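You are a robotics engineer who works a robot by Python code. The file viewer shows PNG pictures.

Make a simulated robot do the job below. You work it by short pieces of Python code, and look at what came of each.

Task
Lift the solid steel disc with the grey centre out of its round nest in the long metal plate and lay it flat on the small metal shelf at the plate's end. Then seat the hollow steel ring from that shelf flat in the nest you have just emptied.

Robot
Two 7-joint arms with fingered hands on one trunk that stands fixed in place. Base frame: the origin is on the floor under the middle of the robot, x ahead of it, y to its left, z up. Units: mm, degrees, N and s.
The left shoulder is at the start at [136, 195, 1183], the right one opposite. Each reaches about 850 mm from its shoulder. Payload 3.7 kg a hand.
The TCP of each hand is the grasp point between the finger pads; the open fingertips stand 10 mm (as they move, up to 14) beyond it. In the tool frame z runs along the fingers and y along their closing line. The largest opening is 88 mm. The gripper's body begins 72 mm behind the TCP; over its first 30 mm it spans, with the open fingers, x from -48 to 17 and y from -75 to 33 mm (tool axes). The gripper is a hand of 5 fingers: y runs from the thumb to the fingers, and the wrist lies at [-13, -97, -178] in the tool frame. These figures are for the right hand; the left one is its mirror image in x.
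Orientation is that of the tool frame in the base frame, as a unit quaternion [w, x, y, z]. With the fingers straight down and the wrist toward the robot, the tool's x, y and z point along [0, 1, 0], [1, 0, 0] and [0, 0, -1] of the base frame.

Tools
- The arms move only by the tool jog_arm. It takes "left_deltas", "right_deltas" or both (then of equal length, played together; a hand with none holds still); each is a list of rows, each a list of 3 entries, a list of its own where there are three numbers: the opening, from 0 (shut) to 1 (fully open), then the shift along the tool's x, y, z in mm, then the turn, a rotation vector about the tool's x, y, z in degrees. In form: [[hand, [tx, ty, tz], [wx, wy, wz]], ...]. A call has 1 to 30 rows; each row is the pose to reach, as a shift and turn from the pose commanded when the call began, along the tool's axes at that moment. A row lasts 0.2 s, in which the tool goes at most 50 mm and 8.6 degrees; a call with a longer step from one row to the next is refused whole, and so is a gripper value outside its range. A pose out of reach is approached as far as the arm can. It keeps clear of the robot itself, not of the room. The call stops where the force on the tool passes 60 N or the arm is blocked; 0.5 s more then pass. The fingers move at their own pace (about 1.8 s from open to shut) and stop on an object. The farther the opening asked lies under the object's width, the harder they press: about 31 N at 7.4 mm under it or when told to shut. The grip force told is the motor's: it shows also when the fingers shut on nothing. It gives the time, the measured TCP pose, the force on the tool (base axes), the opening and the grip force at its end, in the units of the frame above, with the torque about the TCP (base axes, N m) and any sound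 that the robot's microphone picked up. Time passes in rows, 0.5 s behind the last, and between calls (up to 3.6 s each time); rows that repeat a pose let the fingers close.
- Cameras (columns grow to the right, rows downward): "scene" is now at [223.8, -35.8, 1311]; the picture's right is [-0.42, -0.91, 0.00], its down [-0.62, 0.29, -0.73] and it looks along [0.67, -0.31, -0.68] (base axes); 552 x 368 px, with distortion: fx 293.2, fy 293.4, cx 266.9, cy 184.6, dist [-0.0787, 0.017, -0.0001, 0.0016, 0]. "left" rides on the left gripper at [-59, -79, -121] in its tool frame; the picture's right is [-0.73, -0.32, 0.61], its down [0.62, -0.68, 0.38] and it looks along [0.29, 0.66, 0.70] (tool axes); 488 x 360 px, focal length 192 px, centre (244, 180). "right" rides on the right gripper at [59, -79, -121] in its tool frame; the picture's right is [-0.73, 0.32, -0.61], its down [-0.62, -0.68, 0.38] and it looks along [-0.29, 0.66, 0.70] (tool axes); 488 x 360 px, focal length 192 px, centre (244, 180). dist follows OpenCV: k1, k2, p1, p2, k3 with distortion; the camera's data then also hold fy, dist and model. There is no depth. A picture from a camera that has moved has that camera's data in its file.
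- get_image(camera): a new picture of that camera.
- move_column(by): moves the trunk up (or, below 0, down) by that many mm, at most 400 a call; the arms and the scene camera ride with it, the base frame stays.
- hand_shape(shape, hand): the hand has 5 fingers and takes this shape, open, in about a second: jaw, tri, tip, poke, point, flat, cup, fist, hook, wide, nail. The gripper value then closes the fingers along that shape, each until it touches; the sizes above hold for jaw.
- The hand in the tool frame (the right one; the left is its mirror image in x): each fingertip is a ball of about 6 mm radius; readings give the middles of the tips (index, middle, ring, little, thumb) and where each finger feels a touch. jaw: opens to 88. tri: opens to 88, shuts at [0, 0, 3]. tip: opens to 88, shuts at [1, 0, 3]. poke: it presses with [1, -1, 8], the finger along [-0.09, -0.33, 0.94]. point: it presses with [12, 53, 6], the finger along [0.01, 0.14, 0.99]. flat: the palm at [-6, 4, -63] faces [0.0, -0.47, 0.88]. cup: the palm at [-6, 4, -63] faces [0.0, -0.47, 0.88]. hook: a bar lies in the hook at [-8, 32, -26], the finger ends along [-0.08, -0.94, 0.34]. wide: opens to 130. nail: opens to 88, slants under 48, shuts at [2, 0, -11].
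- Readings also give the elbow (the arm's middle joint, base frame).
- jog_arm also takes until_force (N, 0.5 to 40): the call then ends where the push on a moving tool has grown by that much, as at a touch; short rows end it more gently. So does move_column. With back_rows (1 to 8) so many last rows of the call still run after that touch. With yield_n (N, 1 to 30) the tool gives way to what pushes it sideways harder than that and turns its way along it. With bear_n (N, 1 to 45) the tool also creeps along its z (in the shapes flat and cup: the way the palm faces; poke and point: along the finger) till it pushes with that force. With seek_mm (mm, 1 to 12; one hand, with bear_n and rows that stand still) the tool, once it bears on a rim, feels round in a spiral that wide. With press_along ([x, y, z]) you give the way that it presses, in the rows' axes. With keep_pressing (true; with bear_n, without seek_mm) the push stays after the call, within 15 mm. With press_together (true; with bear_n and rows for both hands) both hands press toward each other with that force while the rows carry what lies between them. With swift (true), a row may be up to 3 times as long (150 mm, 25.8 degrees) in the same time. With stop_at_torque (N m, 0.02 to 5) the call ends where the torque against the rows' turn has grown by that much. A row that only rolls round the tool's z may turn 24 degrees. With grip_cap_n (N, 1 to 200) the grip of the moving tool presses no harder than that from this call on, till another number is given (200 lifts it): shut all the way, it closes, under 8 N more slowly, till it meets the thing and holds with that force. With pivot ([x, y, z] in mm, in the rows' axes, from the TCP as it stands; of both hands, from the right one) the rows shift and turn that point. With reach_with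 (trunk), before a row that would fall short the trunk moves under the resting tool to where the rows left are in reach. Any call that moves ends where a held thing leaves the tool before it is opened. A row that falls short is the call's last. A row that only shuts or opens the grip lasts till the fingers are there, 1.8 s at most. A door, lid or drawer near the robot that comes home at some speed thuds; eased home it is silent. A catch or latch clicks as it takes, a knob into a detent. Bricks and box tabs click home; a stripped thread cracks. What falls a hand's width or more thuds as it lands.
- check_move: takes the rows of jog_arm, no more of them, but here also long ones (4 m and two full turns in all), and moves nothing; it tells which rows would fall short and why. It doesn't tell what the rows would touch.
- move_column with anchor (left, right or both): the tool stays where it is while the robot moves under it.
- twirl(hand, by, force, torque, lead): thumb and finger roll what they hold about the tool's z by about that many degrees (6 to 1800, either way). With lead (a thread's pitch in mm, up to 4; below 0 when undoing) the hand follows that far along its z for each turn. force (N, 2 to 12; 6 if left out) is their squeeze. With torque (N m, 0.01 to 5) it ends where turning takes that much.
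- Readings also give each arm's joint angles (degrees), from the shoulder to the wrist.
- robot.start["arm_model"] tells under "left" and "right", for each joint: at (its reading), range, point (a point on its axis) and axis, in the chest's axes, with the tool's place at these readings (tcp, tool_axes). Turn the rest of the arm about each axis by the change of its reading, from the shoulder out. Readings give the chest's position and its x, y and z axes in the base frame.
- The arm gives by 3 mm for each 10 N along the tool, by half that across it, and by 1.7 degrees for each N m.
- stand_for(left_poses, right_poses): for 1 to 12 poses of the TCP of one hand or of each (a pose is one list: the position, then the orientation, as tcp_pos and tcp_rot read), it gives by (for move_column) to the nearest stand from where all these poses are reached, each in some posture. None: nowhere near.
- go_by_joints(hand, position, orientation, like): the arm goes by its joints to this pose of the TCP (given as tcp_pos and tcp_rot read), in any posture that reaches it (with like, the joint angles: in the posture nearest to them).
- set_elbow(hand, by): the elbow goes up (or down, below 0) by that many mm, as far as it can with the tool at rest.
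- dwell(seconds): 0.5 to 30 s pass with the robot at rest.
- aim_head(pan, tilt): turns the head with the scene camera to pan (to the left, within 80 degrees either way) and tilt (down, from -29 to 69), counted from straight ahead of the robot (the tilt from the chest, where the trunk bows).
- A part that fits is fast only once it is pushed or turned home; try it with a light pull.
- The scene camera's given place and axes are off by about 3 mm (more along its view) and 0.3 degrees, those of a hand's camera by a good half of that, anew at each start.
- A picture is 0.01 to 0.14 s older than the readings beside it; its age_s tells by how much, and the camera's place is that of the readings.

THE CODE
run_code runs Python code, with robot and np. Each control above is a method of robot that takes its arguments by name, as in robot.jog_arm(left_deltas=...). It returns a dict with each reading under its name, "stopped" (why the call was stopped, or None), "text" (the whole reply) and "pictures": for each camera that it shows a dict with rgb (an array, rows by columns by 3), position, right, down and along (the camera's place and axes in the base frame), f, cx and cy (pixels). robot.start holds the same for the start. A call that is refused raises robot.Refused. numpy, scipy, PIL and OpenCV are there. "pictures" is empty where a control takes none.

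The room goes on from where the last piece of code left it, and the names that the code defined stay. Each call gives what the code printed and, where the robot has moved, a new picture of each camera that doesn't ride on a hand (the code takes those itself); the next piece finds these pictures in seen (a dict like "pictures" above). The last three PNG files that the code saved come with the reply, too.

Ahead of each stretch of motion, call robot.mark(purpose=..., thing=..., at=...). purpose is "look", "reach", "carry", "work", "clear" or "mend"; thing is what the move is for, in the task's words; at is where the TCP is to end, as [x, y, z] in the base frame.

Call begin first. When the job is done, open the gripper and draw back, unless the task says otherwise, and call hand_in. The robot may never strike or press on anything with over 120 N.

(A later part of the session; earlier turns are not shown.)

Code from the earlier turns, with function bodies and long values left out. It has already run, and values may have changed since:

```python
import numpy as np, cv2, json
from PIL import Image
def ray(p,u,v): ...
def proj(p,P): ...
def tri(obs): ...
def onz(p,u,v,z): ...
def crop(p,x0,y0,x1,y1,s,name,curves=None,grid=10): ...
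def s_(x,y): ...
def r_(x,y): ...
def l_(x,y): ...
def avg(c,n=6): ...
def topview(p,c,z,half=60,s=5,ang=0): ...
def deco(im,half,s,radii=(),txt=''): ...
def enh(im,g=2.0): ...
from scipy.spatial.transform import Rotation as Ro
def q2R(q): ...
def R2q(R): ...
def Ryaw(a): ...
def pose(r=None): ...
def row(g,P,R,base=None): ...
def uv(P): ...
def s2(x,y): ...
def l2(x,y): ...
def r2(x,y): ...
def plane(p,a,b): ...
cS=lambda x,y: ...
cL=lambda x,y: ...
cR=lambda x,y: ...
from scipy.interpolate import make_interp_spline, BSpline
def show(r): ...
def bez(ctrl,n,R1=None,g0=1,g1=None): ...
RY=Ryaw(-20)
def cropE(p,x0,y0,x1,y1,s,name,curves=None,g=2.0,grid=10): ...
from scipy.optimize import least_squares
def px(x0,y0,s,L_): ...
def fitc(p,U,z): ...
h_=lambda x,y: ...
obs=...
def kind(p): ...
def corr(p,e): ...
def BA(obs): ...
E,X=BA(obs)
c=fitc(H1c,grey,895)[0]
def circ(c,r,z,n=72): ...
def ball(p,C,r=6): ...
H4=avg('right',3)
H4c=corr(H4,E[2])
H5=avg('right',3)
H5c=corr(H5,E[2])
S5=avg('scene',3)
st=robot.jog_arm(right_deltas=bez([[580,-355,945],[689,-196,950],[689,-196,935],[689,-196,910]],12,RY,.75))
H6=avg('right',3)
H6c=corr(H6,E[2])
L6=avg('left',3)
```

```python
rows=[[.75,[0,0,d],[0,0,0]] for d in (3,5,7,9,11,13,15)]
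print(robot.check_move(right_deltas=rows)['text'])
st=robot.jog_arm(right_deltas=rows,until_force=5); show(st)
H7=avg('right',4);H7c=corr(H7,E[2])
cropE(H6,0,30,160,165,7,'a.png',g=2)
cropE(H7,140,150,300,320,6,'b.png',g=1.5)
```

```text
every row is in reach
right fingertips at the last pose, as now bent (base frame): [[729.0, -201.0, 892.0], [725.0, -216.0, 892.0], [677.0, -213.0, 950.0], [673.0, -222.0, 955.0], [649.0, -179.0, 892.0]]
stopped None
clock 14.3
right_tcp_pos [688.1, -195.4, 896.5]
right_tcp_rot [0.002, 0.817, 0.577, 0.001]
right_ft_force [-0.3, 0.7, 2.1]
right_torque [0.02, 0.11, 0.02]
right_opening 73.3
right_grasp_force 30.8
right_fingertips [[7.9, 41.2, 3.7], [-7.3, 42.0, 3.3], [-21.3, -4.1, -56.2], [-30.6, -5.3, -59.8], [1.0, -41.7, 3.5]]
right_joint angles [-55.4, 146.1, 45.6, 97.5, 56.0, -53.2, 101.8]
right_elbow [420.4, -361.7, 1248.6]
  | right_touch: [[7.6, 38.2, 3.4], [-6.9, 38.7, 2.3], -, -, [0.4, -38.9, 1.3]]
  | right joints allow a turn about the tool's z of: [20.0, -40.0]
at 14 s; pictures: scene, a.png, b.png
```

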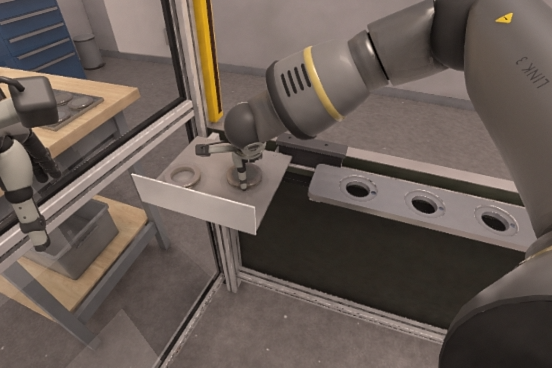

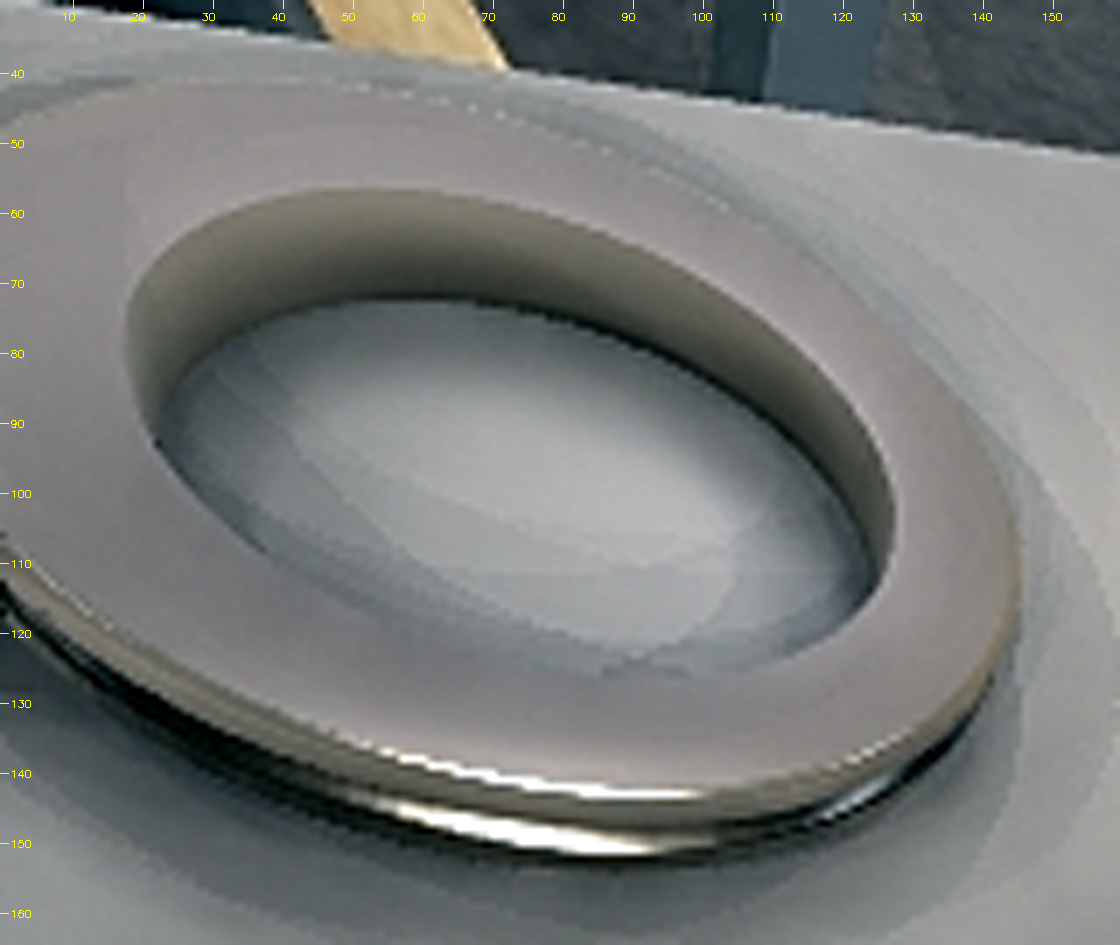

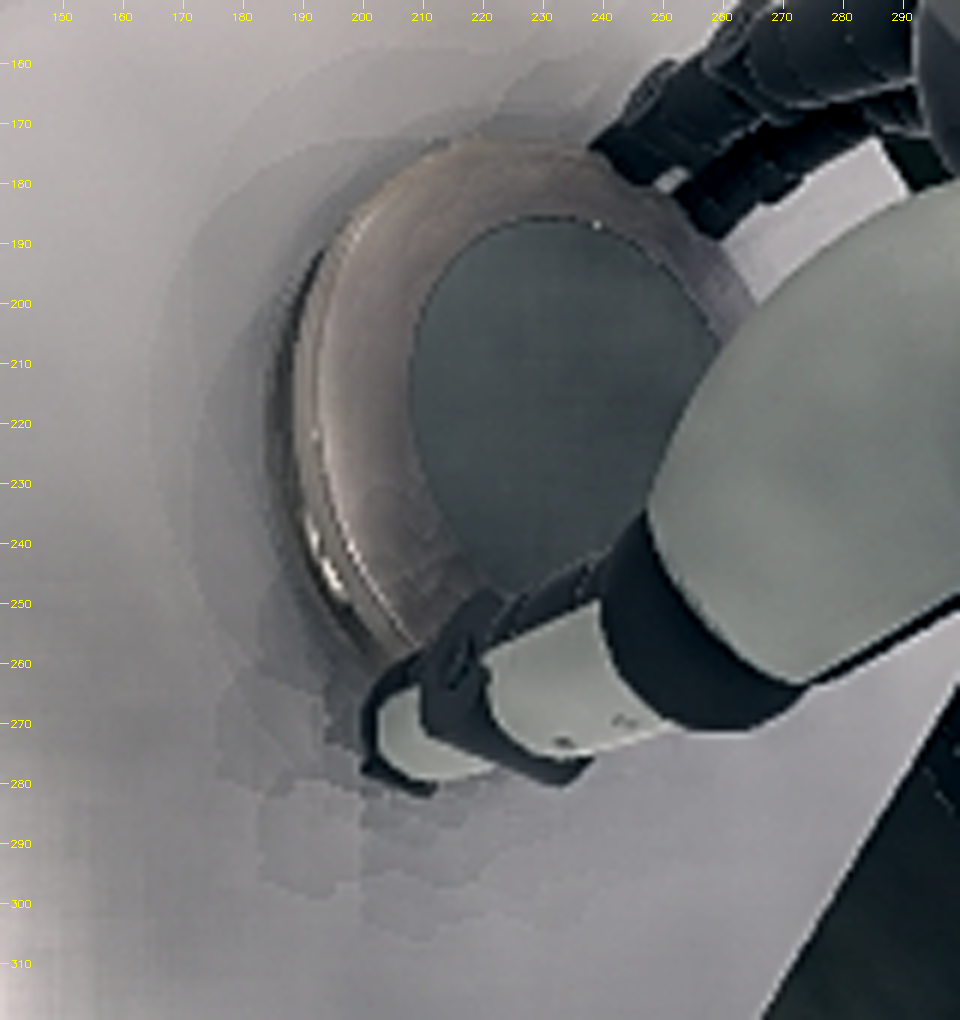

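```python
rin=px(0,30,7,[(380,188),(480,198),(600,234),(700,282),(800,354),(870,435),(895,510),(882,580),(840,630),(770,663),(680,677),(265,552),(200,497),(158,443),(126,340),(145,275),(200,228),(280,197)])
rbot=px(0,30,7,[(420,298),(520,308),(620,338),(700,376),(790,443),(850,515),(320,308),(240,345),(185,400)])
rout=px(0,30,7,[(130,80),(350,90),(500,115),(725,205),(1005,500),(870,750),(650,795),(500,778),(390,752),(100,628)])
for z in (893,895,897,899,901): print(z,fitc(H6c,rin,z),fitc(H6c,rout,z))
for z in (882,884,886): print(z,fitc(H6c,rbot,z))
# same ring in the start views
for z in (894,896,898,900,902):
    print(z,[onz(corr(p,E[kind(p)]),u,v,z)[:2].round(1) for p,u,v in obs['ring']])
p0,Rm=pose()
for yaw in (-20,-10,0):
    rows=[row(1,P,Ryaw(yaw)) for P in ([688,-195,930],[720,-130,935],[744,-70,930],[744,-70,893])]
    print(robot.check_move(right_deltas=rows)['text'])
print(st['chest position'],st['chest axes'])
```

```text
893 (array([749.92, -67.25]), np.float64(28.48), np.float64(0.13)) (array([749.85, -66.94]), np.float64(41.03), np.float64(0.36))
895 (array([748.23, -67.91]), np.float64(28.06), np.float64(0.13)) (array([748.16, -67.61]), np.float64(40.44), np.float64(0.36))
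897 (array([746.54, -68.58]), np.float64(27.65), np.float64(0.13)) (array([746.47, -68.28]), np.float64(39.84), np.float64(0.35))
899 (array([744.85, -69.24]), np.float64(27.24), np.float64(0.13)) (array([744.78, -68.95]), np.float64(39.25), np.float64(0.34))
901 (array([743.17, -69.91]), np.float64(26.82), np.float64(0.13)) (array([743.1 , -69.62]), np.float64(38.65), np.float64(0.34))
882 (array([748.88, -68.06]), np.float64(27.18), np.float64(0.15))
884 (array([747.33, -68.67]), np.float64(26.82), np.float64(0.15))
886 (array([745.78, -69.27]), np.float64(26.45), np.float64(0.15))
894 [array([753.3, -71.3]), array([750.2, -65.4]), array([749.8, -72.1])]
896 [array([750.7, -71.2]), array([748. , -66.6]), array([747.8, -71.6])]
898 [array([748.2, -71. ]), array([745.7, -67.7]), array([745.8, -71. ])]
900 [array([745.7, -70.8]), array([743.5, -68.9]), array([743.8, -70.5])]
902 [array([743.2, -70.6]), array([741.3, -70.1]), array([741.9, -69.9])]
right hand would fall short: row 2, 3, 4 (row 2: joint 1, 2 at its end (1 is at the shoulder); short by 20.0 mm and 0.0 degrees; another posture of the arm reaches the last pose; with reach_with the robot looks for a place from which the rows are in reach)
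right fingertips at the last pose, as now bent (base frame): [[786.0, -76.0, 888.0], [781.0, -91.0, 888.0], [733.0, -88.0, 946.0], [729.0, -97.0, 951.0], [705.0, -54.0, 888.0]]
right hand would fall short: row 2, 3, 4 (row 2: joint 1, 2 at its end (1 is at the shoulder); short by 4.0 mm and 0.0 degrees; another posture of the arm reaches the last pose; with reach_with the robot looks for a place from which the rows are in reach)
right fingertips at the last pose, as now bent (base frame): [[786.0, -69.0, 888.0], [784.0, -84.0, 888.0], [737.0, -89.0, 946.0], [734.0, -99.0, 951.0], [703.0, -61.0, 888.0]]
right hand would fall short: row 3, 4 (row 3: joint 1, 2 at its end (1 is at the shoulder); short by 55.0 mm and 0.0 degrees; another posture of the arm reaches the last pose; with reach_with the robot looks for a place from which the rows are in reach)
right fingertips at the last pose, as now bent (base frame): [[785.0, -62.0, 888.0], [786.0, -77.0, 888.0], [740.0, -91.0, 946.0], [739.0, -101.0, 951.0], [702.0, -68.0, 888.0]]
[118.5, -0.2, 1187.1] [[0.9553, 0.0, -0.2955], [0.0, 1.0, -0.0001], [0.2955, 0.0001, 0.9553]]
at 14 s; pictures: scene
```

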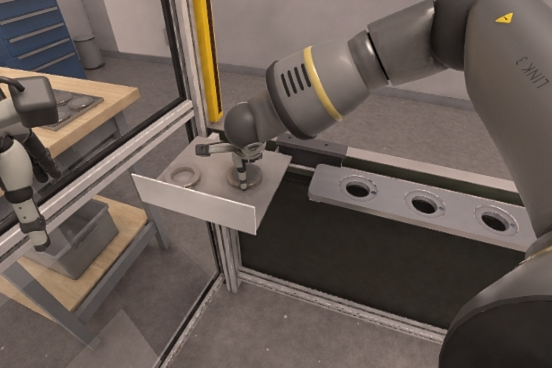

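```python
AM=robot.start['arm_model']['right']
at=np.array(AM['at']);PT=np.array(AM['point']);AX=np.array(AM['axis']);AX/=np.linalg.norm(AX,axis=1)[:,None];RG=np.array(AM['range'])
def fk(q,r=None):
    r=r or st
    R=np.eye(3);t=np.zeros(3);js=[]
    for i in range(7):
        js.append(R@PT[i]+t)
        Ri=Ro.from_rotvec(AX[i]*np.radians(q[i]-at[i])).as_matrix()
        t=R@(PT[i]-Ri@PT[i])+t;R=R@Ri
    C=np.array(r['chest axes']).T;c0=np.array(r['chest position'])
    return C@(R@np.array(AM['tcp'])+t)+c0, C@R@np.array(AM['tool_axes']).T, np.array(js)@C.T+c0
P_,R_,J_=fk(st['right_joint angles']);print(P_,J_.round(0))
def ik(P,R,q0,ez=None):
    def f(q):
        p,r,j=fk(q);e=[p-P,np.degrees(Ro.from_matrix(R.T@r).as_rotvec())*5,(q-q0)*.002]
        if ez is not None:e.append([(j[3,2]-ez)*.3])
        return np.concatenate(e)
    s=least_squares(f,q0);return s.x,np.abs(s.fun[:6]).max()
for name,P in (('here',[688,-195,897]),('here up',[688,-195,930]),('ring up',[746,-69,930]),('ring',[746,-69,894]),('nest up',[555,-407,930]),('nest',[555,-407,894])):
    q=np.array(st['right_joint angles']);print(name)
    if 'ring' in name: q=np.array([100,140,-100,80,57,-53,100.]);q=ik(np.array(P),RY,np.array(st['right_joint angles']),1230)[0]
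    for ez in (1250,1220,1190,1160,1130,1100,1070,1040,1010,980):
        q,e=ik(np.array(P),RY,q,ez);print('  ',ez,q.round(0),round(e,1),fk(q)[2][3].round(0),'OK' if ((q>RG[:,0]+3)&(q<RG[:,1]-3)).all() else '--')
```

```text
[ 688.46828982 -195.09096086  898.15145956] [[ 138. -125. 1181.]
 [ 138. -195. 1181.]
 [ 217. -251. 1206.]
 [ 419. -363. 1247.]
 [ 492. -312. 1196.]
 [ 593. -174. 1076.]
 [ 624. -185. 1032.]]
here
   1250 [-55. 147.  45.  97.  57. -53. 103.] 0.0 [ 420. -360. 1250.] --
   1220 [-61. 142.  55.  97.  53. -59.  98.] 0.0 [ 414. -379. 1220.] OK
   1190 [-68. 139.  65.  97.  50. -64.  93.] 0.0 [ 407. -392. 1190.] --
   1160 [-76. 137.  76.  97.  47. -69.  88.] 0.0 [ 401. -400. 1160.] --
   1130 [-84. 136.  87.  97.  43. -73.  83.] 0.0 [ 394. -403. 1130.] --
   1100 [-92. 137.  98.  97.  40. -77.  79.] 0.0 [ 387. -402. 1100.] --
   1070 [-100.  138.  109.   97.   35.  -81.   74.] 0.0 [ 380. -397. 1070.] --
   1040 [-107.  140.  120.   97.   31.  -85.   68.] 0.0 [ 372. -387. 1040.] --
   1010 [-114.  144.  130.   97.   25.  -88.   62.] 0.0 [ 364. -371. 1010.] --
   980 [-120.  149.  140.   97.   19.  -91.   54.] 0.0 [ 356. -348.  980.] --
here up
   1250 [-55. 143.  51.  99.  58. -58.  97.] 0.0 [ 409. -377. 1250.] OK
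   1220 [-62. 139.  62.  99.  55. -64.  92.] 0.0 [ 405. -392. 1220.] OK
   1190 [-69. 137.  72.  99.  52. -69.  88.] 0.0 [ 401. -401. 1190.] --
   1160 [-77. 136.  83.  99.  48. -74.  84.] 0.0 [ 396. -406. 1160.] --
   1130 [-85. 136.  94.  99.  45. -78.  80.] 0.0 [ 391. -407. 1130.] --
   1100 [-93. 137. 104.  99.  40. -82.  75.] 0.0 [ 386. -403. 1100.] --
   1070 [-100.  139.  115.   99.   36.  -86.   70.] 0.0 [ 381. -395. 1070.] --
   1040 [-107.  142.  125.   99.   31.  -90.   64.] 0.0 [ 376. -382. 1040.] --
   1010 [-113.  146.  135.   99.   25.  -93.   58.] 0.0 [ 370. -364. 1010.] --
   980 [-119.  152.  145.   99.   18.  -96.   50.] 0.0 [ 364. -337.  980.] --
ring up
   1250 [-57. 167.  50.  77.  72. -56.  96.] 0.0 [ 461. -245. 1250.] --
   1220 [-63. 163.  61.  77.  65. -63.  93.] 0.0 [ 462. -265. 1220.] --
   1190 [-70. 161.  71.  77.  58. -69.  89.] 0.0 [ 461. -277. 1190.] --
   1160 [-76. 159.  82.  77.  52. -74.  85.] 0.0 [ 459. -284. 1160.] --
   1130 [-82. 159.  92.  77.  45. -79.  81.] 0.0 [ 455. -286. 1130.] --
   1100 [-89. 160. 102.  77.  38. -83.  76.] 0.0 [ 450. -282. 1100.] --
   1070 [-95. 162. 113.  77.  31. -87.  70.] 0.0 [ 443. -273. 1070.] --
   1040 [-101.  165.  124.   77.   22.  -90.   64.] 0.0 [ 434. -257. 1040.] --
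   1010 [-108.  170.  136.   77.   11.  -93.   55.] 0.0 [ 422. -231. 1010.] --
   980 [-114.  180.  153.   77.   -5.  -94.   43.] 0.0 [ 404. -182.  980.] --
ring
   1250 [-57. 173.  40.  75.  76. -47. 101.] 0.0 [ 464. -217. 1250.] --
   1220 [-63. 167.  52.  75.  67. -56.  97.] 0.0 [ 466. -245. 1220.] --
   1190 [-69. 164.  63.  75.  60. -62.  94.] 0.0 [ 464. -264. 1190.] --
   1160 [-75. 161.  74.  75.  53. -68.  89.] 0.0 [ 461. -275. 1160.] --
   1130 [-81. 160.  84.  75.  47. -73.  85.] 0.0 [ 457. -281. 1130.] --
   1100 [-88. 160.  95.  75.  40. -78.  80.] 0.0 [ 450. -281. 1100.] --
   1070 [-94. 161. 106.  75.  33. -82.  75.] 0.0 [ 442. -275. 1070.] --
   1040 [-101.  164.  117.   75.   25.  -85.   68.] 0.0 [ 433. -264. 1040.] --
   1010 [-107.  168.  129.   75.   15.  -88.   61.] 0.0 [ 420. -244. 1010.] --
   980 [-114.  175.  143.   75.    3.  -89.   50.] 0.0 [ 404. -209.  980.] --
nest up
   1250 [-15. 107.  10. 118.  50. -47.  79.] 0.0 [ 217. -512. 1250.] OK
   1220 [-22. 101.  20. 118.  50. -52.  74.] 0.0 [ 205. -520. 1220.] OK
   1190 [-43.  96.  45. 118.  50. -56.  69.] 0.0 [ 196. -524. 1190.] OK
   1160 [-107.   95.  113.  118.   49.  -61.   64.] 0.0 [ 189. -525. 1160.] --
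   1130 [-144.   99.  153.  118.   48.  -65.   60.] 0.0 [ 184. -522. 1130.] --
   1100 [-154.  104.  166.  118.   46.  -70.   55.] 0.0 [ 180. -516. 1100.] --
   1070 [-157.  110.  174.  118.   44.  -74.   51.] 0.0 [ 179. -508. 1070.] --
   1040 [-158.  116.  179.  118.   42.  -79.   46.] 0.0 [ 179. -495. 1040.] --
   1010 [-158.  122.  183.  118.   39.  -83.   41.] 0.0 [ 182. -479. 1010.] --
   980 [-157.  129.  187.  118.   36.  -88.   35.] 0.0 [ 188. -457.  980.] --
nest
   1250 [-25. 110.  11. 116.  42. -42.  88.] 0.0 [ 238. -506. 1250.] OK
   1220 [-31. 104.  21. 116.  44. -47.  81.] 0.0 [ 222. -516. 1220.] OK
   1190 [-48.  98.  43. 116.  44. -51.  75.] 0.0 [ 209. -521. 1190.] OK
   1160 [-93.  96.  91. 116.  44. -56.  69.] 0.0 [ 198. -523. 1160.] --
   1130 [-136.   98.  138.  116.   43.  -60.   64.] 0.0 [ 189. -521. 1130.] --
   1100 [-152.  103.  158.  116.   42.  -64.   59.] 0.0 [ 181. -516. 1100.] --
   1070 [-158.  109.  168.  116.   41.  -68.   54.] 0.0 [ 176. -508. 1070.] --
   1040 [-161.  115.  174.  116.   39.  -73.   48.] 0.0 [ 173. -496. 1040.] --
   1010 [-161.  121.  179.  116.   37.  -77.   43.] 0.0 [ 172. -480. 1010.] --
   980 [-161.  128.  184.  116.   34.  -81.   37.] 0.0 [ 174. -459.  980.] --
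at 14 s; pictures: none, as the robot has not moved
```

```python
def ikb(P,R,q0,m=2):
    def f(q):
        p,r,j=fk(q);return np.concatenate([p-P,np.degrees(Ro.from_matrix(R.T@r).as_rotvec())*5,(q-q0)*.002])
    s=least_squares(f,np.clip(q0,RG[:,0]+m+.1,RG[:,1]-m-.1),bounds=(RG[:,0]+m,RG[:,1]-m));return s.x,np.abs(s.fun[:6]).max()
qn=np.array(st['right_joint angles'])
for yaw in (-45,-20,0,20,45,70,90,110):
    q,e=ikb(np.array([746,-69,894]),Ryaw(yaw),qn);q2_,e2=ikb(np.array([746,-69,894]),Ryaw(yaw),np.array([110,15,-110,75,60,-60,95.]))
    print(yaw,q.round(0),round(e,1),'|',q2_.round(0),round(e2,1),fk(q2_)[2][3].round(0))
print(robot.stand_for(right_poses=[[746,-69,894]+R2q(RY),[555,-407,894]+R2q(RY)])['text'])
for name,P in (('here up',[688,-195,950]),('ring up',[746,-69,930]),('ring',[746,-69,894]),('mid',[650,-240,930]),('nest up',[555,-407,930]),('nest',[555,-407,894])):
    q=np.array([110,30,-110,85,60,-60,95.]);print(name)
    for ez in (1250,1220,1190,1160,1130,1100,1070,1040,1010,980):
        q,e=ik(np.array(P),RY,q,ez);print('  ',ez,q.round(0),round(e,1),fk(q)[2][3].round(0),'OK' if ((q>RG[:,0]+3)&(q<RG[:,1]-3)).all() else '--')
```

```text
-45 [-64. 145.  65.  98.  57. -70. 116.] 78.3 | [ 108.   10. -113.   65.   63.  -78.  109.] 0.0 [ 470. -223. 1173.]
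-20 [-64. 145.  63.  97.  53. -57.  98.] 58.9 | [ 110.   17. -115.   75.   59.  -64.   93.] 0.0 [ 464. -267. 1183.]
0 [-64. 145.  61.  95.  54. -46.  80.] 44.9 | [ 110.   22. -115.   78.   59.  -50.   75.] 0.0 [ 457. -294. 1186.]
20 [-64. 145.  60.  91.  63. -33.  56.] 34.9 | [ 109.   25. -113.   77.   69.  -39.   47.] 0.0 [ 450. -313. 1180.]
45 [-64. 145.  59.  85.  96. -24.   5.] 35.8 | [ 97.  28. -93.  69.  87. -43.  -5.] 0.0 [ 441. -325. 1128.]
70 [-64. 145.  59.  80. 132. -30. -49.] 47.8 | [ 90.  22. -74.  54.  98. -60. -48.] 0.0 [ 445. -293. 1094.]
90 [-64. 145.  59.  78. -37.  41. 105.] 62.3 | [ 91.  12. -68.  32. 102. -76. -77.] 0.0 [ 460. -236. 1102.]
110 [-64. 145.  61.  76. -36.  51.  88.] 78.6 | [  99.    2. -104.   11.  139.  -86. -105.] 13.7 [ 467. -175. 1126.]
by: -100.0
here up
   1250 [ 125.   39. -125.  100.   60.  -61.   93.] 0.0 [ 404. -385. 1250.] OK
   1220 [ 118.   42. -114.  100.   56.  -67.   89.] 0.0 [ 401. -397. 1220.] OK
   1190 [ 111.   44. -104.  100.   53.  -72.   86.] 0.0 [ 398. -405. 1190.] OK
   1160 [103.  45. -93. 100.  49. -77.  82.] 0.0 [ 394. -408. 1160.] OK
   1130 [ 95.  44. -82. 100.  45. -81.  77.] 0.0 [ 391. -407. 1130.] OK
   1100 [ 87.  43. -72. 100.  41. -85.  73.] 0.0 [ 387. -402. 1100.] OK
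   1070 [ 80.  41. -61. 100.  36. -89.  68.] 0.0 [ 383. -393. 1070.] OK
   1040 [ 73.  37. -51. 100.  31. -93.  62.] 0.0 [ 379. -378. 1040.] OK
   1010 [ 67.  33. -41. 100.  25. -97.  56.] 0.0 [ 374. -357. 1010.] OK
   980 [  61.   26.  -31.  100.   17. -100.   47.] 0.0 [ 369. -327.  980.] OK
ring up
   1250 [ 123.   13. -130.   77.   72.  -56.   96.] 0.0 [ 461. -245. 1250.] OK
   1220 [ 117.   17. -119.   77.   65.  -63.   93.] 0.0 [ 462. -265. 1220.] OK
   1190 [ 110.   19. -109.   77.   58.  -69.   89.] 0.0 [ 461. -277. 1190.] OK
   1160 [104.  21. -98.  77.  52. -74.  85.] 0.0 [ 459. -284. 1160.] OK
   1130 [ 98.  21. -88.  77.  45. -79.  81.] 0.0 [ 455. -286. 1130.] OK
   1100 [ 91.  20. -78.  77.  38. -83.  76.] 0.0 [ 450. -282. 1100.] OK
   1070 [ 85.  18. -67.  77.  31. -87.  70.] 0.0 [ 443. -273. 1070.] OK
   1040 [ 79.  15. -56.  77.  22. -90.  64.] 0.0 [ 434. -257. 1040.] OK
   1010 [ 72.  10. -44.  77.  11. -93.  55.] 0.0 [ 422. -231. 1010.] OK
   980 [ 66.   0. -27.  77.  -5. -94.  43.] 0.0 [ 404. -182.  980.] OK
ring
   1250 [ 123.    7. -140.   75.   76.  -47.  101.] 0.0 [ 464. -217. 1250.] OK
   1220 [ 117.   13. -128.   75.   67.  -56.   97.] 0.0 [ 466. -245. 1220.] OK
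   1190 [ 111.   16. -117.   75.   60.  -62.   94.] 0.0 [ 464. -264. 1190.] OK
   1160 [ 105.   19. -106.   75.   53.  -68.   89.] 0.0 [ 461. -275. 1160.] OK
   1130 [ 99.  20. -96.  75.  47. -73.  85.] 0.0 [ 457. -281. 1130.] OK
   1100 [ 92.  20. -85.  75.  40. -78.  80.] 0.0 [ 450. -281. 1100.] OK
   1070 [ 86.  19. -74.  75.  33. -82.  75.] 0.0 [ 442. -275. 1070.] OK
   1040 [ 79.  16. -63.  75.  25. -85.  68.] 0.0 [ 433. -264. 1040.] OK
   1010 [ 73.  12. -51.  75.  15. -88.  61.] 0.0 [ 420. -244. 1010.] OK
   980 [ 66.   5. -37.  75.   3. -89.  50.] 0.0 [ 404. -209.  980.] OK
mid
   1250 [ 128.   47. -131.  108.   54.  -59.   96.] 0.0 [ 372. -423. 1250.] OK
   1220 [ 121.   51. -121.  108.   52.  -64.   92.] 0.0 [ 366. -436. 1220.] OK
   1190 [ 112.   53. -109.  108.   49.  -69.   88.] 0.0 [ 360. -444. 1190.] OK
   1160 [103.  54. -97. 108.  47. -73.  83.] 0.0 [ 355. -448. 1160.] OK
   1130 [ 93.  54. -84. 108.  44. -78.  79.] 0.0 [ 350. -448. 1130.] OK
   1100 [ 83.  53. -72. 108.  41. -82.  74.] 0.0 [ 345. -445. 1100.] OK
   1070 [ 75.  51. -61. 108.  37. -86.  69.] 0.0 [ 340. -437. 1070.] OK
   1040 [ 67.  47. -50. 108.  33. -90.  64.] 0.0 [ 335. -425. 1040.] OK
   1010 [ 61.  43. -40. 108.  29. -93.  58.] 0.0 [ 331. -407. 1010.] OK
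   980 [ 55.  37. -31. 108.  23. -96.  51.] 0.0 [ 327. -383.  980.] OK
nest up
   1250 [ 345.  107. -350.  118.   50.  -47.   79.] 0.0 [ 217. -512. 1250.] --
   1220 [ 338.  101. -340.  118.   50.  -52.   74.] 0.0 [ 205. -520. 1220.] --
   1190 [ 317.   96. -315.  118.   50.  -56.   69.] 0.0 [ 196. -524. 1190.] --
   1160 [ 253.   95. -247.  118.   49.  -61.   64.] 0.0 [ 189. -525. 1160.] --
   1130 [ 216.   99. -207.  118.   48.  -65.   60.] 0.0 [ 184. -522. 1130.] --
   1100 [ 206.  104. -194.  118.   46.  -70.   55.] 0.0 [ 180. -516. 1100.] --
   1070 [ 203.  110. -186.  118.   44.  -74.   51.] 0.0 [ 179. -508. 1070.] --
   1040 [ 202.  116. -181.  118.   42.  -79.   46.] 0.0 [ 179. -495. 1040.] --
   1010 [ 202.  122. -177.  118.   39.  -83.   41.] 0.0 [ 182. -479. 1010.] --
   980 [ 203.  129. -173.  118.   36.  -88.   35.] 0.0 [ 188. -457.  980.] --
nest
   1250 [ 155.   70. -169.  116.   42.  -42.   88.] 0.0 [ 238. -506. 1250.] --
   1220 [ 149.   76. -159.  116.   44.  -47.   81.] 0.0 [ 222. -516. 1220.] --
   1190 [ 132.   82. -137.  116.   44.  -51.   75.] 0.0 [ 209. -521. 1190.] OK
   1160 [ 87.  84. -89. 116.  44. -56.  69.] 0.0 [ 198. -523. 1160.] OK
   1130 [ 44.  82. -42. 116.  43. -60.  64.] 0.0 [ 189. -521. 1130.] OK
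   1100 [ 28.  77. -22. 116.  42. -64.  59.] 0.0 [ 181. -516. 1100.] OK
   1070 [ 22.  71. -12. 116.  41. -68.  54.] 0.0 [ 176. -508. 1070.] OK
   1040 [ 19.  65.  -6. 116.  39. -73.  48.] 0.0 [ 173. -496. 1040.] OK
   1010 [ 19.  59.  -1. 116.  37. -77.  43.] 0.0 [ 172. -480. 1010.] OK
   980 [ 19.  52.   4. 116.  34. -81.  37.] 0.0 [ 174. -459.  980.] OK
at 14 s; pictures: scene
```

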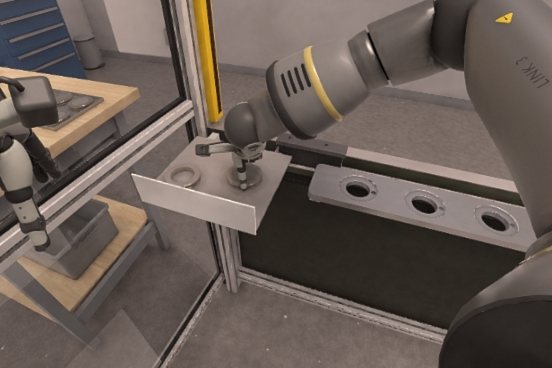

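```python
def sim(qa,qb,n=10):
    pa,pb=fk(qa)[0],fk(qb)[0]
    for s in np.linspace(0,1,n+1):
        q=qa+(qb-qa)*s;p,R,j=fk(q);t=np.clip((p-pa)@(pb-pa)/max((pb-pa)@(pb-pa),1e-6),0,1)
        print('  ',round(s,2),p.round(0),'uv',[int(x) for x in uv(p)],'dev',int(np.linalg.norm(p-pa-t*(pb-pa))),'tilt',int(np.degrees(np.arccos(-R[2,2]))),'elb',j[3].round(0))
qa=ik(np.array([688,-195,960]),RY,qn,1255)[0];print(qa.round(0))
for ez in (1180,1100,1040):
    qb=ik(np.array([735,-85,970]),RY,np.array([100,20,-95,77,50,-75,85.]),ez)[0];print(qb.round(0));sim(qa,qb)
print(robot.stand_for(right_poses=[[746,-69,894]+R2q(RY)])['text'],robot.stand_for(right_poses=[[555,-407,894]+R2q(RY)])['text'])
```

```text
[-54. 141.  56. 100.  61. -62.  92.]
[108.  25. -96.  83.  54. -78.  84.]
   0.0 [ 688. -195.  960.] uv [348, 624] dev 0 tilt 0 elb [ 402. -386. 1255.]
   0.1 [ 688. -372. 1023.] uv [223, 749] dev 187 tilt 8 elb [ 335. -441. 1293.]
   0.2 [ 636. -514. 1052.] uv [86, 813] dev 336 tilt 10 elb [ 262. -484. 1294.]
   0.3 [ 569. -601. 1027.] uv [-22, 827] dev 427 tilt 7 elb [ 202. -514. 1259.]
   0.4 [ 526. -622.  961.] uv [-67, 811] dev 456 tilt 5 elb [ 170. -527. 1201.]
   0.5 [ 527. -580.  885.] uv [-37, 783] dev 423 tilt 13 elb [ 174. -524. 1134.]
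   0.6 [ 567. -491.  832.] uv [54, 748] dev 343 tilt 22 elb [ 214. -504. 1080.]
   0.7 [ 624. -375.  820.] uv [176, 706] dev 236 tilt 26 elb [ 278. -470. 1054.]
   0.8 [ 676. -256.  848.] uv [296, 659] dev 128 tilt 24 elb [ 351. -424. 1063.]
   0.9 [ 711. -156.  901.] uv [393, 613] dev 62 tilt 15 elb [ 414. -368. 1108.]
   1.0 [735. -85. 970.] uv [459, 579] dev 0 tilt 0 elb [ 452. -307. 1180.]
[ 91.  23. -70.  83.  37. -90.  72.]
   0.0 [ 688. -195.  960.] uv [348, 624] dev 0 tilt 0 elb [ 402. -386. 1255.]
   0.1 [ 692. -367. 1025.] uv [229, 748] dev 183 tilt 9 elb [ 338. -441. 1288.]
   0.2 [ 645. -509. 1059.] uv [96, 815] dev 331 tilt 13 elb [ 268. -484. 1287.]
   0.3 [ 578. -603. 1044.] uv [-17, 835] dev 430 tilt 11 elb [ 208. -513. 1254.]
   0.4 [ 528. -638.  987.] uv [-77, 824] dev 472 tilt 4 elb [ 172. -527. 1198.]
   0.5 [ 517. -617.  912.] uv [-70, 801] dev 457 tilt 4 elb [ 169. -524. 1131.]
   0.6 [ 547. -546.  850.] uv [0, 772] dev 393 tilt 12 elb [ 198. -505. 1070.]
   0.7 [ 603. -440.  824.] uv [115, 737] dev 292 tilt 17 elb [ 254. -470. 1031.]
   0.8 [ 665. -318.  841.] uv [245, 694] dev 172 tilt 17 elb [ 324. -422. 1022.]
   0.9 [ 711. -195.  894.] uv [364, 641] dev 69 tilt 12 elb [ 393. -363. 1046.]
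   1.0 [735. -85. 970.] uv [459, 579] dev 0 tilt 0 elb [ 445. -298. 1100.]
[ 78.  16. -50.  83.  21. -97.  60.]
   0.0 [ 688. -195.  960.] uv [348, 624] dev 0 tilt 0 elb [ 402. -386. 1255.]
   0.1 [ 695. -367. 1027.] uv [231, 750] dev 184 tilt 10 elb [ 338. -443. 1283.]
   0.2 [ 649. -511. 1064.] uv [97, 820] dev 334 tilt 15 elb [ 268. -487. 1279.]
   0.3 [ 581. -609. 1053.] uv [-19, 842] dev 438 tilt 14 elb [ 207. -516. 1243.]
   0.4 [ 526. -653.  999.] uv [-90, 833] dev 487 tilt 9 elb [ 169. -528. 1184.]
   0.5 [ 507. -641.  923.] uv [-94, 811] dev 482 tilt 2 elb [ 162. -522. 1114.]
   0.6 [ 530. -578.  855.] uv [-33, 783] dev 427 tilt 6 elb [ 187. -498. 1048.]
   0.7 [ 586. -477.  819.] uv [77, 751] dev 331 tilt 12 elb [ 239. -457. 1000.]
   0.8 [ 653. -352.  829.] uv [213, 710] dev 207 tilt 13 elb [ 307. -403.  982.]
   0.9 [ 709. -217.  884.] uv [347, 654] dev 82 tilt 9 elb [ 377. -337.  996.]
   1.0 [735. -85. 970.] uv [459, 579] dev 0 tilt 0 elb [ 432. -265. 1040.]
by: -100.0 by: 0.0
at 14 s; pictures: scene
```

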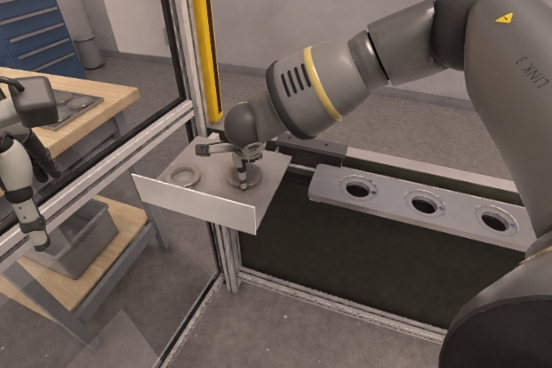

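```python
for P,yaw in (([746,-69,894],-20),([746,-69,894],0),([746,-69,894],20),([746,-69,894],45),([746,-69,950],-20),([726,-90,894],-20),([688,-195,897],-20),([720,-130,897],-20)):
    print(P,yaw,robot.stand_for(right_poses=[P+R2q(Ryaw(yaw))])['text'])
qb=ik(np.array([730,-90,975]),RY,np.array([100,20,-95,77,50,-75,85.]),1110)[0];print(qb.round(0))
for A,ez in (([600,-340,990],1255),([570,-380,990],1245),([550,-410,990],1240),([520,-400,1000],1240)):
    qa=ik(np.array(A),RY,np.array([-15,102,15,118,54,-52,72.]),ez)[0];print(A,qa.round(0));sim(qa,qb,8)
```

```text
[746, -69, 894] -20 by: -100.0
[746, -69, 894] 0 by: -100.0
[746, -69, 894] 20 by: -100.0
[746, -69, 894] 45 by: -100.0
[746, -69, 950] -20 by: -100.0
[726, -90, 894] -20 by: -100.0
[688, -195, 897] -20 by: 0.0
[720, -130, 897] -20 by: 0.0
[ 92.  25. -73.  85.  40. -90.  74.]
[600, -340, 990] [-34. 113.  41. 117.  59. -60.  78.]
   0.0 [ 600. -340.  990.] uv [183, 664] dev 0 tilt 0 elb [ 266. -495. 1255.]
   0.12 [ 579. -449.  996.] uv [91, 726] dev 111 tilt 2 elb [ 206. -518. 1231.]
   0.25 [ 550. -509.  966.] uv [29, 748] dev 177 tilt 4 elb [ 169. -528. 1181.]
   0.38 [ 542. -511.  914.] uv [21, 744] dev 196 tilt 10 elb [ 163. -522. 1119.]
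   0.5 [ 564. -463.  866.] uv [71, 725] dev 178 tilt 17 elb [ 192. -502. 1061.]
   0.62 [ 609. -377.  844.] uv [164, 697] dev 150 tilt 21 elb [ 249. -468. 1025.]
   0.75 [ 660. -274.  859.] uv [273, 660] dev 128 tilt 20 elb [ 321. -423. 1020.]
   0.88 [ 702. -174.  905.] uv [373, 619] dev 75 tilt 13 elb [ 391. -368. 1050.]
   1.0 [730. -90. 975.] uv [452, 579] dev 0 tilt 0 elb [ 444. -308. 1110.]
[570, -380, 990] [-20. 105.  27. 119.  59. -58.  72.]
   0.0 [ 570. -380.  990.] uv [134, 671] dev 0 tilt 0 elb [ 219. -513. 1245.]
   0.12 [ 556. -450.  976.] uv [74, 711] dev 72 tilt 3 elb [ 179. -526. 1204.]
   0.25 [ 546. -478.  940.] uv [48, 724] dev 112 tilt 8 elb [ 163. -527. 1149.]
   0.38 [ 555. -462.  896.] uv [66, 719] dev 125 tilt 14 elb [ 175. -515. 1092.]
   0.5 [ 585. -409.  863.] uv [124, 702] dev 130 tilt 19 elb [ 214. -491. 1047.]
   0.62 [ 627. -331.  854.] uv [209, 677] dev 135 tilt 21 elb [ 271. -457. 1022.]
   0.75 [ 670. -244.  872.] uv [301, 645] dev 112 tilt 19 elb [ 336. -414. 1025.]
   0.88 [ 705. -160.  914.] uv [384, 611] dev 65 tilt 12 elb [ 398. -363. 1056.]
   1.0 [730. -90. 975.] uv [452, 579] dev 0 tilt 0 elb [ 444. -308. 1110.]
[550, -410, 990] [  1. 102.   6. 120.  60. -56.  66.]
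   0.0 [ 550. -410.  990.] uv [99, 678] dev 0 tilt 0 elb [ 185. -521. 1240.]
   0.12 [ 548. -444.  965.] uv [73, 701] dev 42 tilt 4 elb [ 168. -528. 1188.]
   0.25 [ 556. -447.  930.] uv [77, 708] dev 70 tilt 10 elb [ 173. -524. 1133.]
   0.38 [ 577. -419.  896.] uv [111, 703] dev 97 tilt 14 elb [ 199. -509. 1085.]
   0.5 [ 608. -366.  875.] uv [171, 689] dev 116 tilt 18 elb [ 242. -484. 1050.]
   0.62 [ 645. -298.  872.] uv [245, 667] dev 115 tilt 19 elb [ 295. -450. 1034.]
   0.75 [ 680. -225.  889.] uv [322, 639] dev 94 tilt 16 elb [ 352. -408. 1039.]
   0.88 [ 709. -153.  925.] uv [392, 609] dev 54 tilt 10 elb [ 404. -360. 1066.]
   1.0 [730. -90. 975.] uv [452, 579] dev 0 tilt 0 elb [ 444. -308. 1110.]
[520, -400, 1000] [ 25. 101. -15. 127.  60. -59.  67.]
   0.0 [ 520. -400. 1000.] uv [84, 650] dev 0 tilt 0 elb [ 159. -523. 1240.]
   0.12 [ 538. -411.  975.] uv [89, 670] dev 32 tilt 5 elb [ 165. -528. 1186.]
   0.25 [ 561. -402.  947.] uv [112, 680] dev 62 tilt 9 elb [ 187. -523. 1136.]
   0.38 [ 590. -373.  923.] uv [153, 681] dev 84 tilt 13 elb [ 222. -507. 1095.]
   0.5 [ 623. -328.  907.] uv [209, 672] dev 96 tilt 15 elb [ 267. -482. 1067.]
   0.62 [ 657. -272.  904.] uv [272, 656] dev 92 tilt 15 elb [ 316. -448. 1055.]
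   0.75 [ 687. -210.  915.] uv [336, 634] dev 74 tilt 12 elb [ 366. -407. 1059.]
   0.88 [ 712. -149.  939.] uv [398, 608] dev 43 tilt 7 elb [ 410. -359. 1078.]
   1.0 [730. -90. 975.] uv [452, 579] dev 0 tilt 0 elb [ 444. -308. 1110.]
at 14 s; pictures: scene
```

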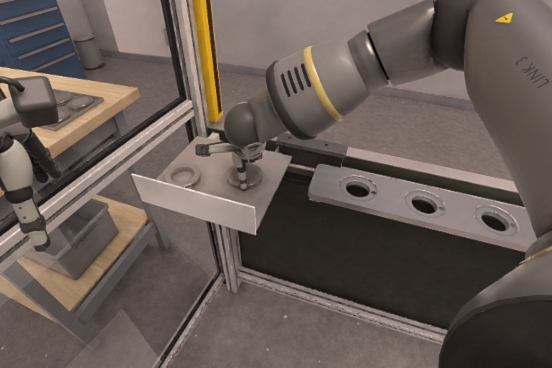

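```python
for P in ([746,-69,894],[720,-130,897],[780,-195,897],[800,-250,897],[760,-300,897],[780,-400,950],[650,-69,894],[600,-60,894],[746,-100,894],[746,-69,1000]):
    q1_,e1=ikb(np.array(P),RY,qn,0);q2_,e2=ikb(np.array(P),RY,np.array([100,20,-95,77,50,-75,85.]),0)
    cm=robot.check_move(right_deltas=[row(1,[688,-195,950],RY),row(1,P,RY)])['text'].split('\n')[0]
    print(P,robot.stand_for(right_poses=[P+R2q(RY)])['text'],'| b1',round(e1),'b2',round(e2),q2_.round(0),'|',cm[30:230])
```

```text
[746, -69, 894] by: -100.0 | b1 51 b2 0 [ 99.  20. -96.  75.  47. -73.  85.] | ow 2 (row 2: joint 1, 2 at its end (1 is at the shoulder); short by 94.0 mm and 0.0 degrees; another posture of the arm reaches the last pose; with reach_with the robot looks for a place from which th
[720, -130, 897] by: 0.0 | b1 16 b2 0 [ 99.  31. -97.  87.  46. -73.  86.] | ow 2 (row 2: joint 1, 2 at its end (1 is at the shoulder); short by 32.0 mm and 0.0 degrees; another posture of the arm reaches the last pose; with reach_with the robot looks for a place from which th
[780, -195, 897] by: -100.0 | b1 16 b2 0 [ 99.  31. -95.  70.  51. -63.  72.] | ow 2 (row 2: joint 1, 2 at its end (1 is at the shoulder); short by 34.0 mm and 0.0 degrees; another posture of the arm reaches the last pose; with reach_with the robot looks for a place from which th
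[800, -250, 897] by: -100.0 | b1 12 b2 0 [ 99.  33. -94.  63.  55. -58.  63.] | ow 2 (row 2: joint 1, 2 at its end (1 is at the shoulder); short by 28.0 mm and 0.0 degrees; another posture of the arm reaches the last pose; with reach_with the robot looks for a place from which th
[760, -300, 897] by: -100.0 | b1 0 b2 0 [ 99.  45. -95.  75.  53. -57.  65.] | 
[780, -400, 950] by: -100.0 | b1 0 b2 0 [101.  48. -89.  62.  64. -55.  43.] | 
[650, -69, 894] by: 0.0 | b1 28 b2 0 [ 98.  29. -98. 101.  43. -84.  99.] | ow 2 (row 2: joint 1, 2 at its end (1 is at the shoulder); short by 61.0 mm and 0.0 degrees; another posture of the arm reaches the last pose; with reach_with the robot looks for a place from which th
[600, -60, 894] by: 0.0 | b1 25 b2 0 [ 98.  30. -98. 111.  42. -90. 105.] | ow 2 (row 2: joint 1, 2 at its end (1 is at the shoulder); short by 59.0 mm and 0.0 degrees; another posture of the arm reaches the last pose; with reach_with the robot looks for a place from which th
[746, -100, 894] by: -100.0 | b1 36 b2 0 [ 99.  24. -96.  77.  47. -72.  84.] | ow 2 (row 2: joint 1, 2 at its end (1 is at the shoulder); short by 69.0 mm and 0.0 degrees; another posture of the arm reaches the last pose; with reach_with the robot looks for a place from which th
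[746, -69, 1000] by: -100.0 | b1 38 b2 0 [108.  21. -92.  78.  55. -81.  80.] | ow 2 (row 2: joint 1, 2 at its end (1 is at the shoulder); short by 80.0 mm and 0.0 degrees; another posture of the arm reaches the last pose; with reach_with the robot looks for a place from which th
at 14 s; pictures: scene
```

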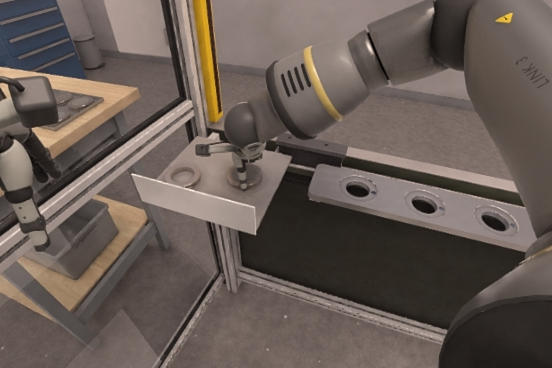

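```python
for A in ([555,-407,950],[540,-400,1000],[520,-380,1000],[500,-380,1030],[480,-360,1050],[520,-330,980],[403,-349,1156]):
    cm=robot.check_move(right_deltas=[row(1,[688,-195,940],RY),row(1,A,RY),row(1,[746,-69,950],RY),row(1,[746,-69,894],RY)])['text'].split('\n')[0]
    print(A,cm[:130])
def stats(qa,qb):
    pa,pb=fk(qa)[0],fk(qb)[0];P=np.array([fk(qa+(qb-qa)*s)[0] for s in np.linspace(0,1,21)])
    t=np.clip((P-pa)@(pb-pa)/max((pb-pa)@(pb-pa),1e-6),0,1)
    return 'minz %d dev %d maxv %d len %d'%(P[:,2].min(),np.linalg.norm(P-pa-t[:,None]*(pb-pa),axis=1).max(),((P[:,0]-P[:,1])*.7071).max(),np.linalg.norm(np.diff(P,axis=0),axis=1).sum())
for A in ([570,-380,980],[550,-400,980],[530,-400,980]):
    qa=ik(np.array(A),RY,np.array([-15,102,15,118,54,-52,72.]),1240)[0];print(A,qa.round(0))
    for B in ([560,-380,980],[590,-330,980],[620,-280,980],[660,-210,980]):
        for ez in (1100,1150):
            qb=ik(np.array(B),RY,np.array([80,65,-70,110,50,-75,75.]),ez)[0];print('   ',B,ez,qb.round(0),stats(qa,qb))
```

```text
[555, -407, 950] right hand would fall short: row 3, 4 (row 3: joint 1, 2 at its end (1 is at the shoulder); short by 80.0 mm and 0.0 degrees; anot
[540, -400, 1000] right hand would fall short: row 3, 4 (row 3: joint 1, 2 at its end (1 is at the shoulder); short by 78.0 mm and 0.0 degrees; anot
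[520, -380, 1000] right hand would fall short: row 3, 4 (row 3: joint 1, 2 at its end (1 is at the shoulder); short by 77.0 mm and 0.0 degrees; anot
[500, -380, 1030] right hand would fall short: row 3, 4 (row 3: joint 1, 2 at its end (1 is at the shoulder); short by 78.0 mm and 0.0 degrees; anot
[480, -360, 1050] right hand would fall short: row 3, 4 (row 3: joint 1, 2 at its end (1 is at the shoulder); short by 78.0 mm and 0.0 degrees; anot
[520, -330, 980] right hand would fall short: row 3, 4 (row 3: joint 1, 2 at its end (1 is at the shoulder); short by 78.0 mm and 0.0 degrees; anot
[403, -349, 1156] right hand would fall short: row 3, 4 (row 3: joint 1, 2 at its end (1 is at the shoulder); short by 83.0 mm and 0.0 degrees; anot
[570, -380, 980] [-22. 105.  29. 119.  57. -58.  73.]
    [560, -380, 980] 1100 [ 40.  74. -19. 121.  50. -80.  55.] minz 977 dev 59 maxv 691 len 128
    [560, -380, 980] 1150 [ 66.  82. -50. 121.  53. -73.  62.] minz 975 dev 60 maxv 690 len 132
    [590, -330, 980] 1100 [ 64.  68. -44. 119.  47. -85.  62.] minz 961 dev 69 maxv 694 len 203
    [590, -330, 980] 1150 [ 88.  73. -73. 119.  51. -77.  69.] minz 957 dev 67 maxv 692 len 205
    [620, -280, 980] 1100 [ 77.  60. -57. 115.  45. -88.  67.] minz 941 dev 75 maxv 698 len 283
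    [620, -280, 980] 1150 [ 95.  64. -80. 115.  50. -80.  74.] minz 937 dev 71 maxv 694 len 278
    [660, -210, 980] 1100 [ 85.  47. -65. 107.  42. -91.  71.] minz 912 dev 87 maxv 705 len 400
    [660, -210, 980] 1150 [ 99.  50. -83. 107.  49. -84.  78.] minz 908 dev 80 maxv 699 len 390
[550, -400, 980] [ -4. 102.  10. 121.  58. -56.  70.]
    [560, -380, 980] 1100 [ 40.  74. -19. 121.  50. -80.  55.] minz 976 dev 25 maxv 681 len 76
    [560, -380, 980] 1150 [ 66.  82. -50. 121.  53. -73.  62.] minz 973 dev 30 maxv 681 len 87
    [590, -330, 980] 1100 [ 64.  68. -44. 119.  47. -85.  62.] minz 961 dev 31 maxv 683 len 150
    [590, -330, 980] 1150 [ 88.  73. -73. 119.  51. -77.  69.] minz 956 dev 33 maxv 681 len 157
    [620, -280, 980] 1100 [ 77.  60. -57. 115.  45. -88.  67.] minz 943 dev 37 maxv 685 len 225
    [620, -280, 980] 1150 [ 95.  64. -80. 115.  50. -80.  74.] minz 938 dev 41 maxv 682 len 227
    [660, -210, 980] 1100 [ 85.  47. -65. 107.  42. -91.  71.] minz 917 dev 63 maxv 690 len 332
    [660, -210, 980] 1150 [ 99.  50. -83. 107.  49. -84.  78.] minz 914 dev 65 maxv 685 len 329
[530, -400, 980] [ 11. 101.  -5. 125.  57. -56.  70.]
    [560, -380, 980] 1100 [ 40.  74. -19. 121.  50. -80.  55.] minz 977 dev 11 maxv 669 len 52
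    [560, -380, 980] 1150 [ 66.  82. -50. 121.  53. -73.  62.] minz 974 dev 15 maxv 668 len 65
    [590, -330, 980] 1100 [ 64.  68. -44. 119.  47. -85.  62.] minz 964 dev 18 maxv 668 len 121
    [590, -330, 980] 1150 [ 88.  73. -73. 119.  51. -77.  69.] minz 958 dev 22 maxv 665 len 131
    [620, -280, 980] 1100 [ 77.  60. -57. 115.  45. -88.  67.] minz 948 dev 33 maxv 669 len 192
    [620, -280, 980] 1150 [ 95.  64. -80. 115.  50. -80.  74.] minz 943 dev 36 maxv 665 len 197
    [660, -210, 980] 1100 [ 85.  47. -65. 107.  42. -91.  71.] minz 926 dev 56 maxv 673 len 292
    [660, -210, 980] 1150 [ 99.  50. -83. 107.  49. -84.  78.] minz 922 dev 58 maxv 668 len 293
at 14 s; pictures: scene
```

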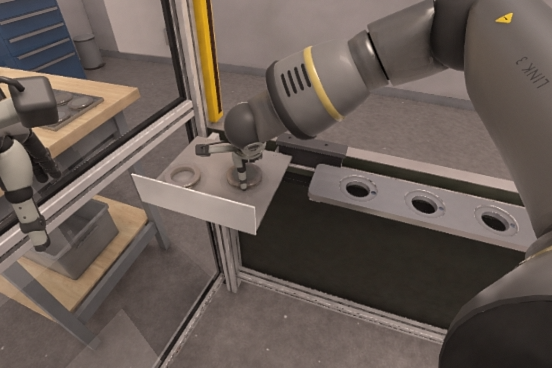

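```python
robot.mark(purpose='clear',thing='solid steel disc with the grey centre',at=[555,-395,980])
p0,Rm=pose()
C=np.array([p0+[0,0,22],p0+[0,0,70],[600,-330,980],[555,-395,980]]);sp=BSpline(np.r_[[0]*4,[1]*4],C,3)
tt=np.linspace(0,1,400);sl=np.r_[0,np.cumsum(np.linalg.norm(np.diff(sp(tt),axis=0),axis=1))]
steps=np.array([18,25,32,37,38,36,31,24,15,6.]);cum=np.cumsum(steps)/steps.sum()
rows=[[1,[0,0,0],[0,0,0]]]+[row(1,p0+[0,0,d],Rm) for d in (3,11,22)]+[row(1,sp(np.interp(s*sl[-1],sl,tt)),RY) for s in cum]
st=robot.jog_arm(right_deltas=rows); show(st)
H8=avg('right',5);H8c=corr(H8,E[2])
Image.fromarray(H8['rgb']).resize((976,720),Image.LANCZOS).save('a.png')
L8=avg('left',3);crop(L8,270,0,488,160,5,'b.png')
```

```text
stopped None
clock 23.2
right_tcp_pos [553.2, -393.7, 977.6]
right_tcp_rot [-0.001, 0.82, 0.573, -0.002]
right_ft_force [0.3, 0.1, 0.7]
right_torque [0.03, -0.01, 0.0]
right_opening 81.0
right_grasp_force 0.0
right_fingertips [[7.2, 49.0, 1.9], [-6.9, 50.1, 3.4], [-21.0, -6.1, -47.1], [-29.5, -7.2, -52.6], [0.0, -49.5, 1.2]]
right_joint angles [-25.5, 97.9, 33.6, 120.4, 56.4, -61.2, 67.2]
right_elbow [193.6, -524.6, 1212.2]
  | right joints allow a turn about the tool's z of: [140.0, -210.0]
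at 24 s; pictures: scene, a.png, b.png
```

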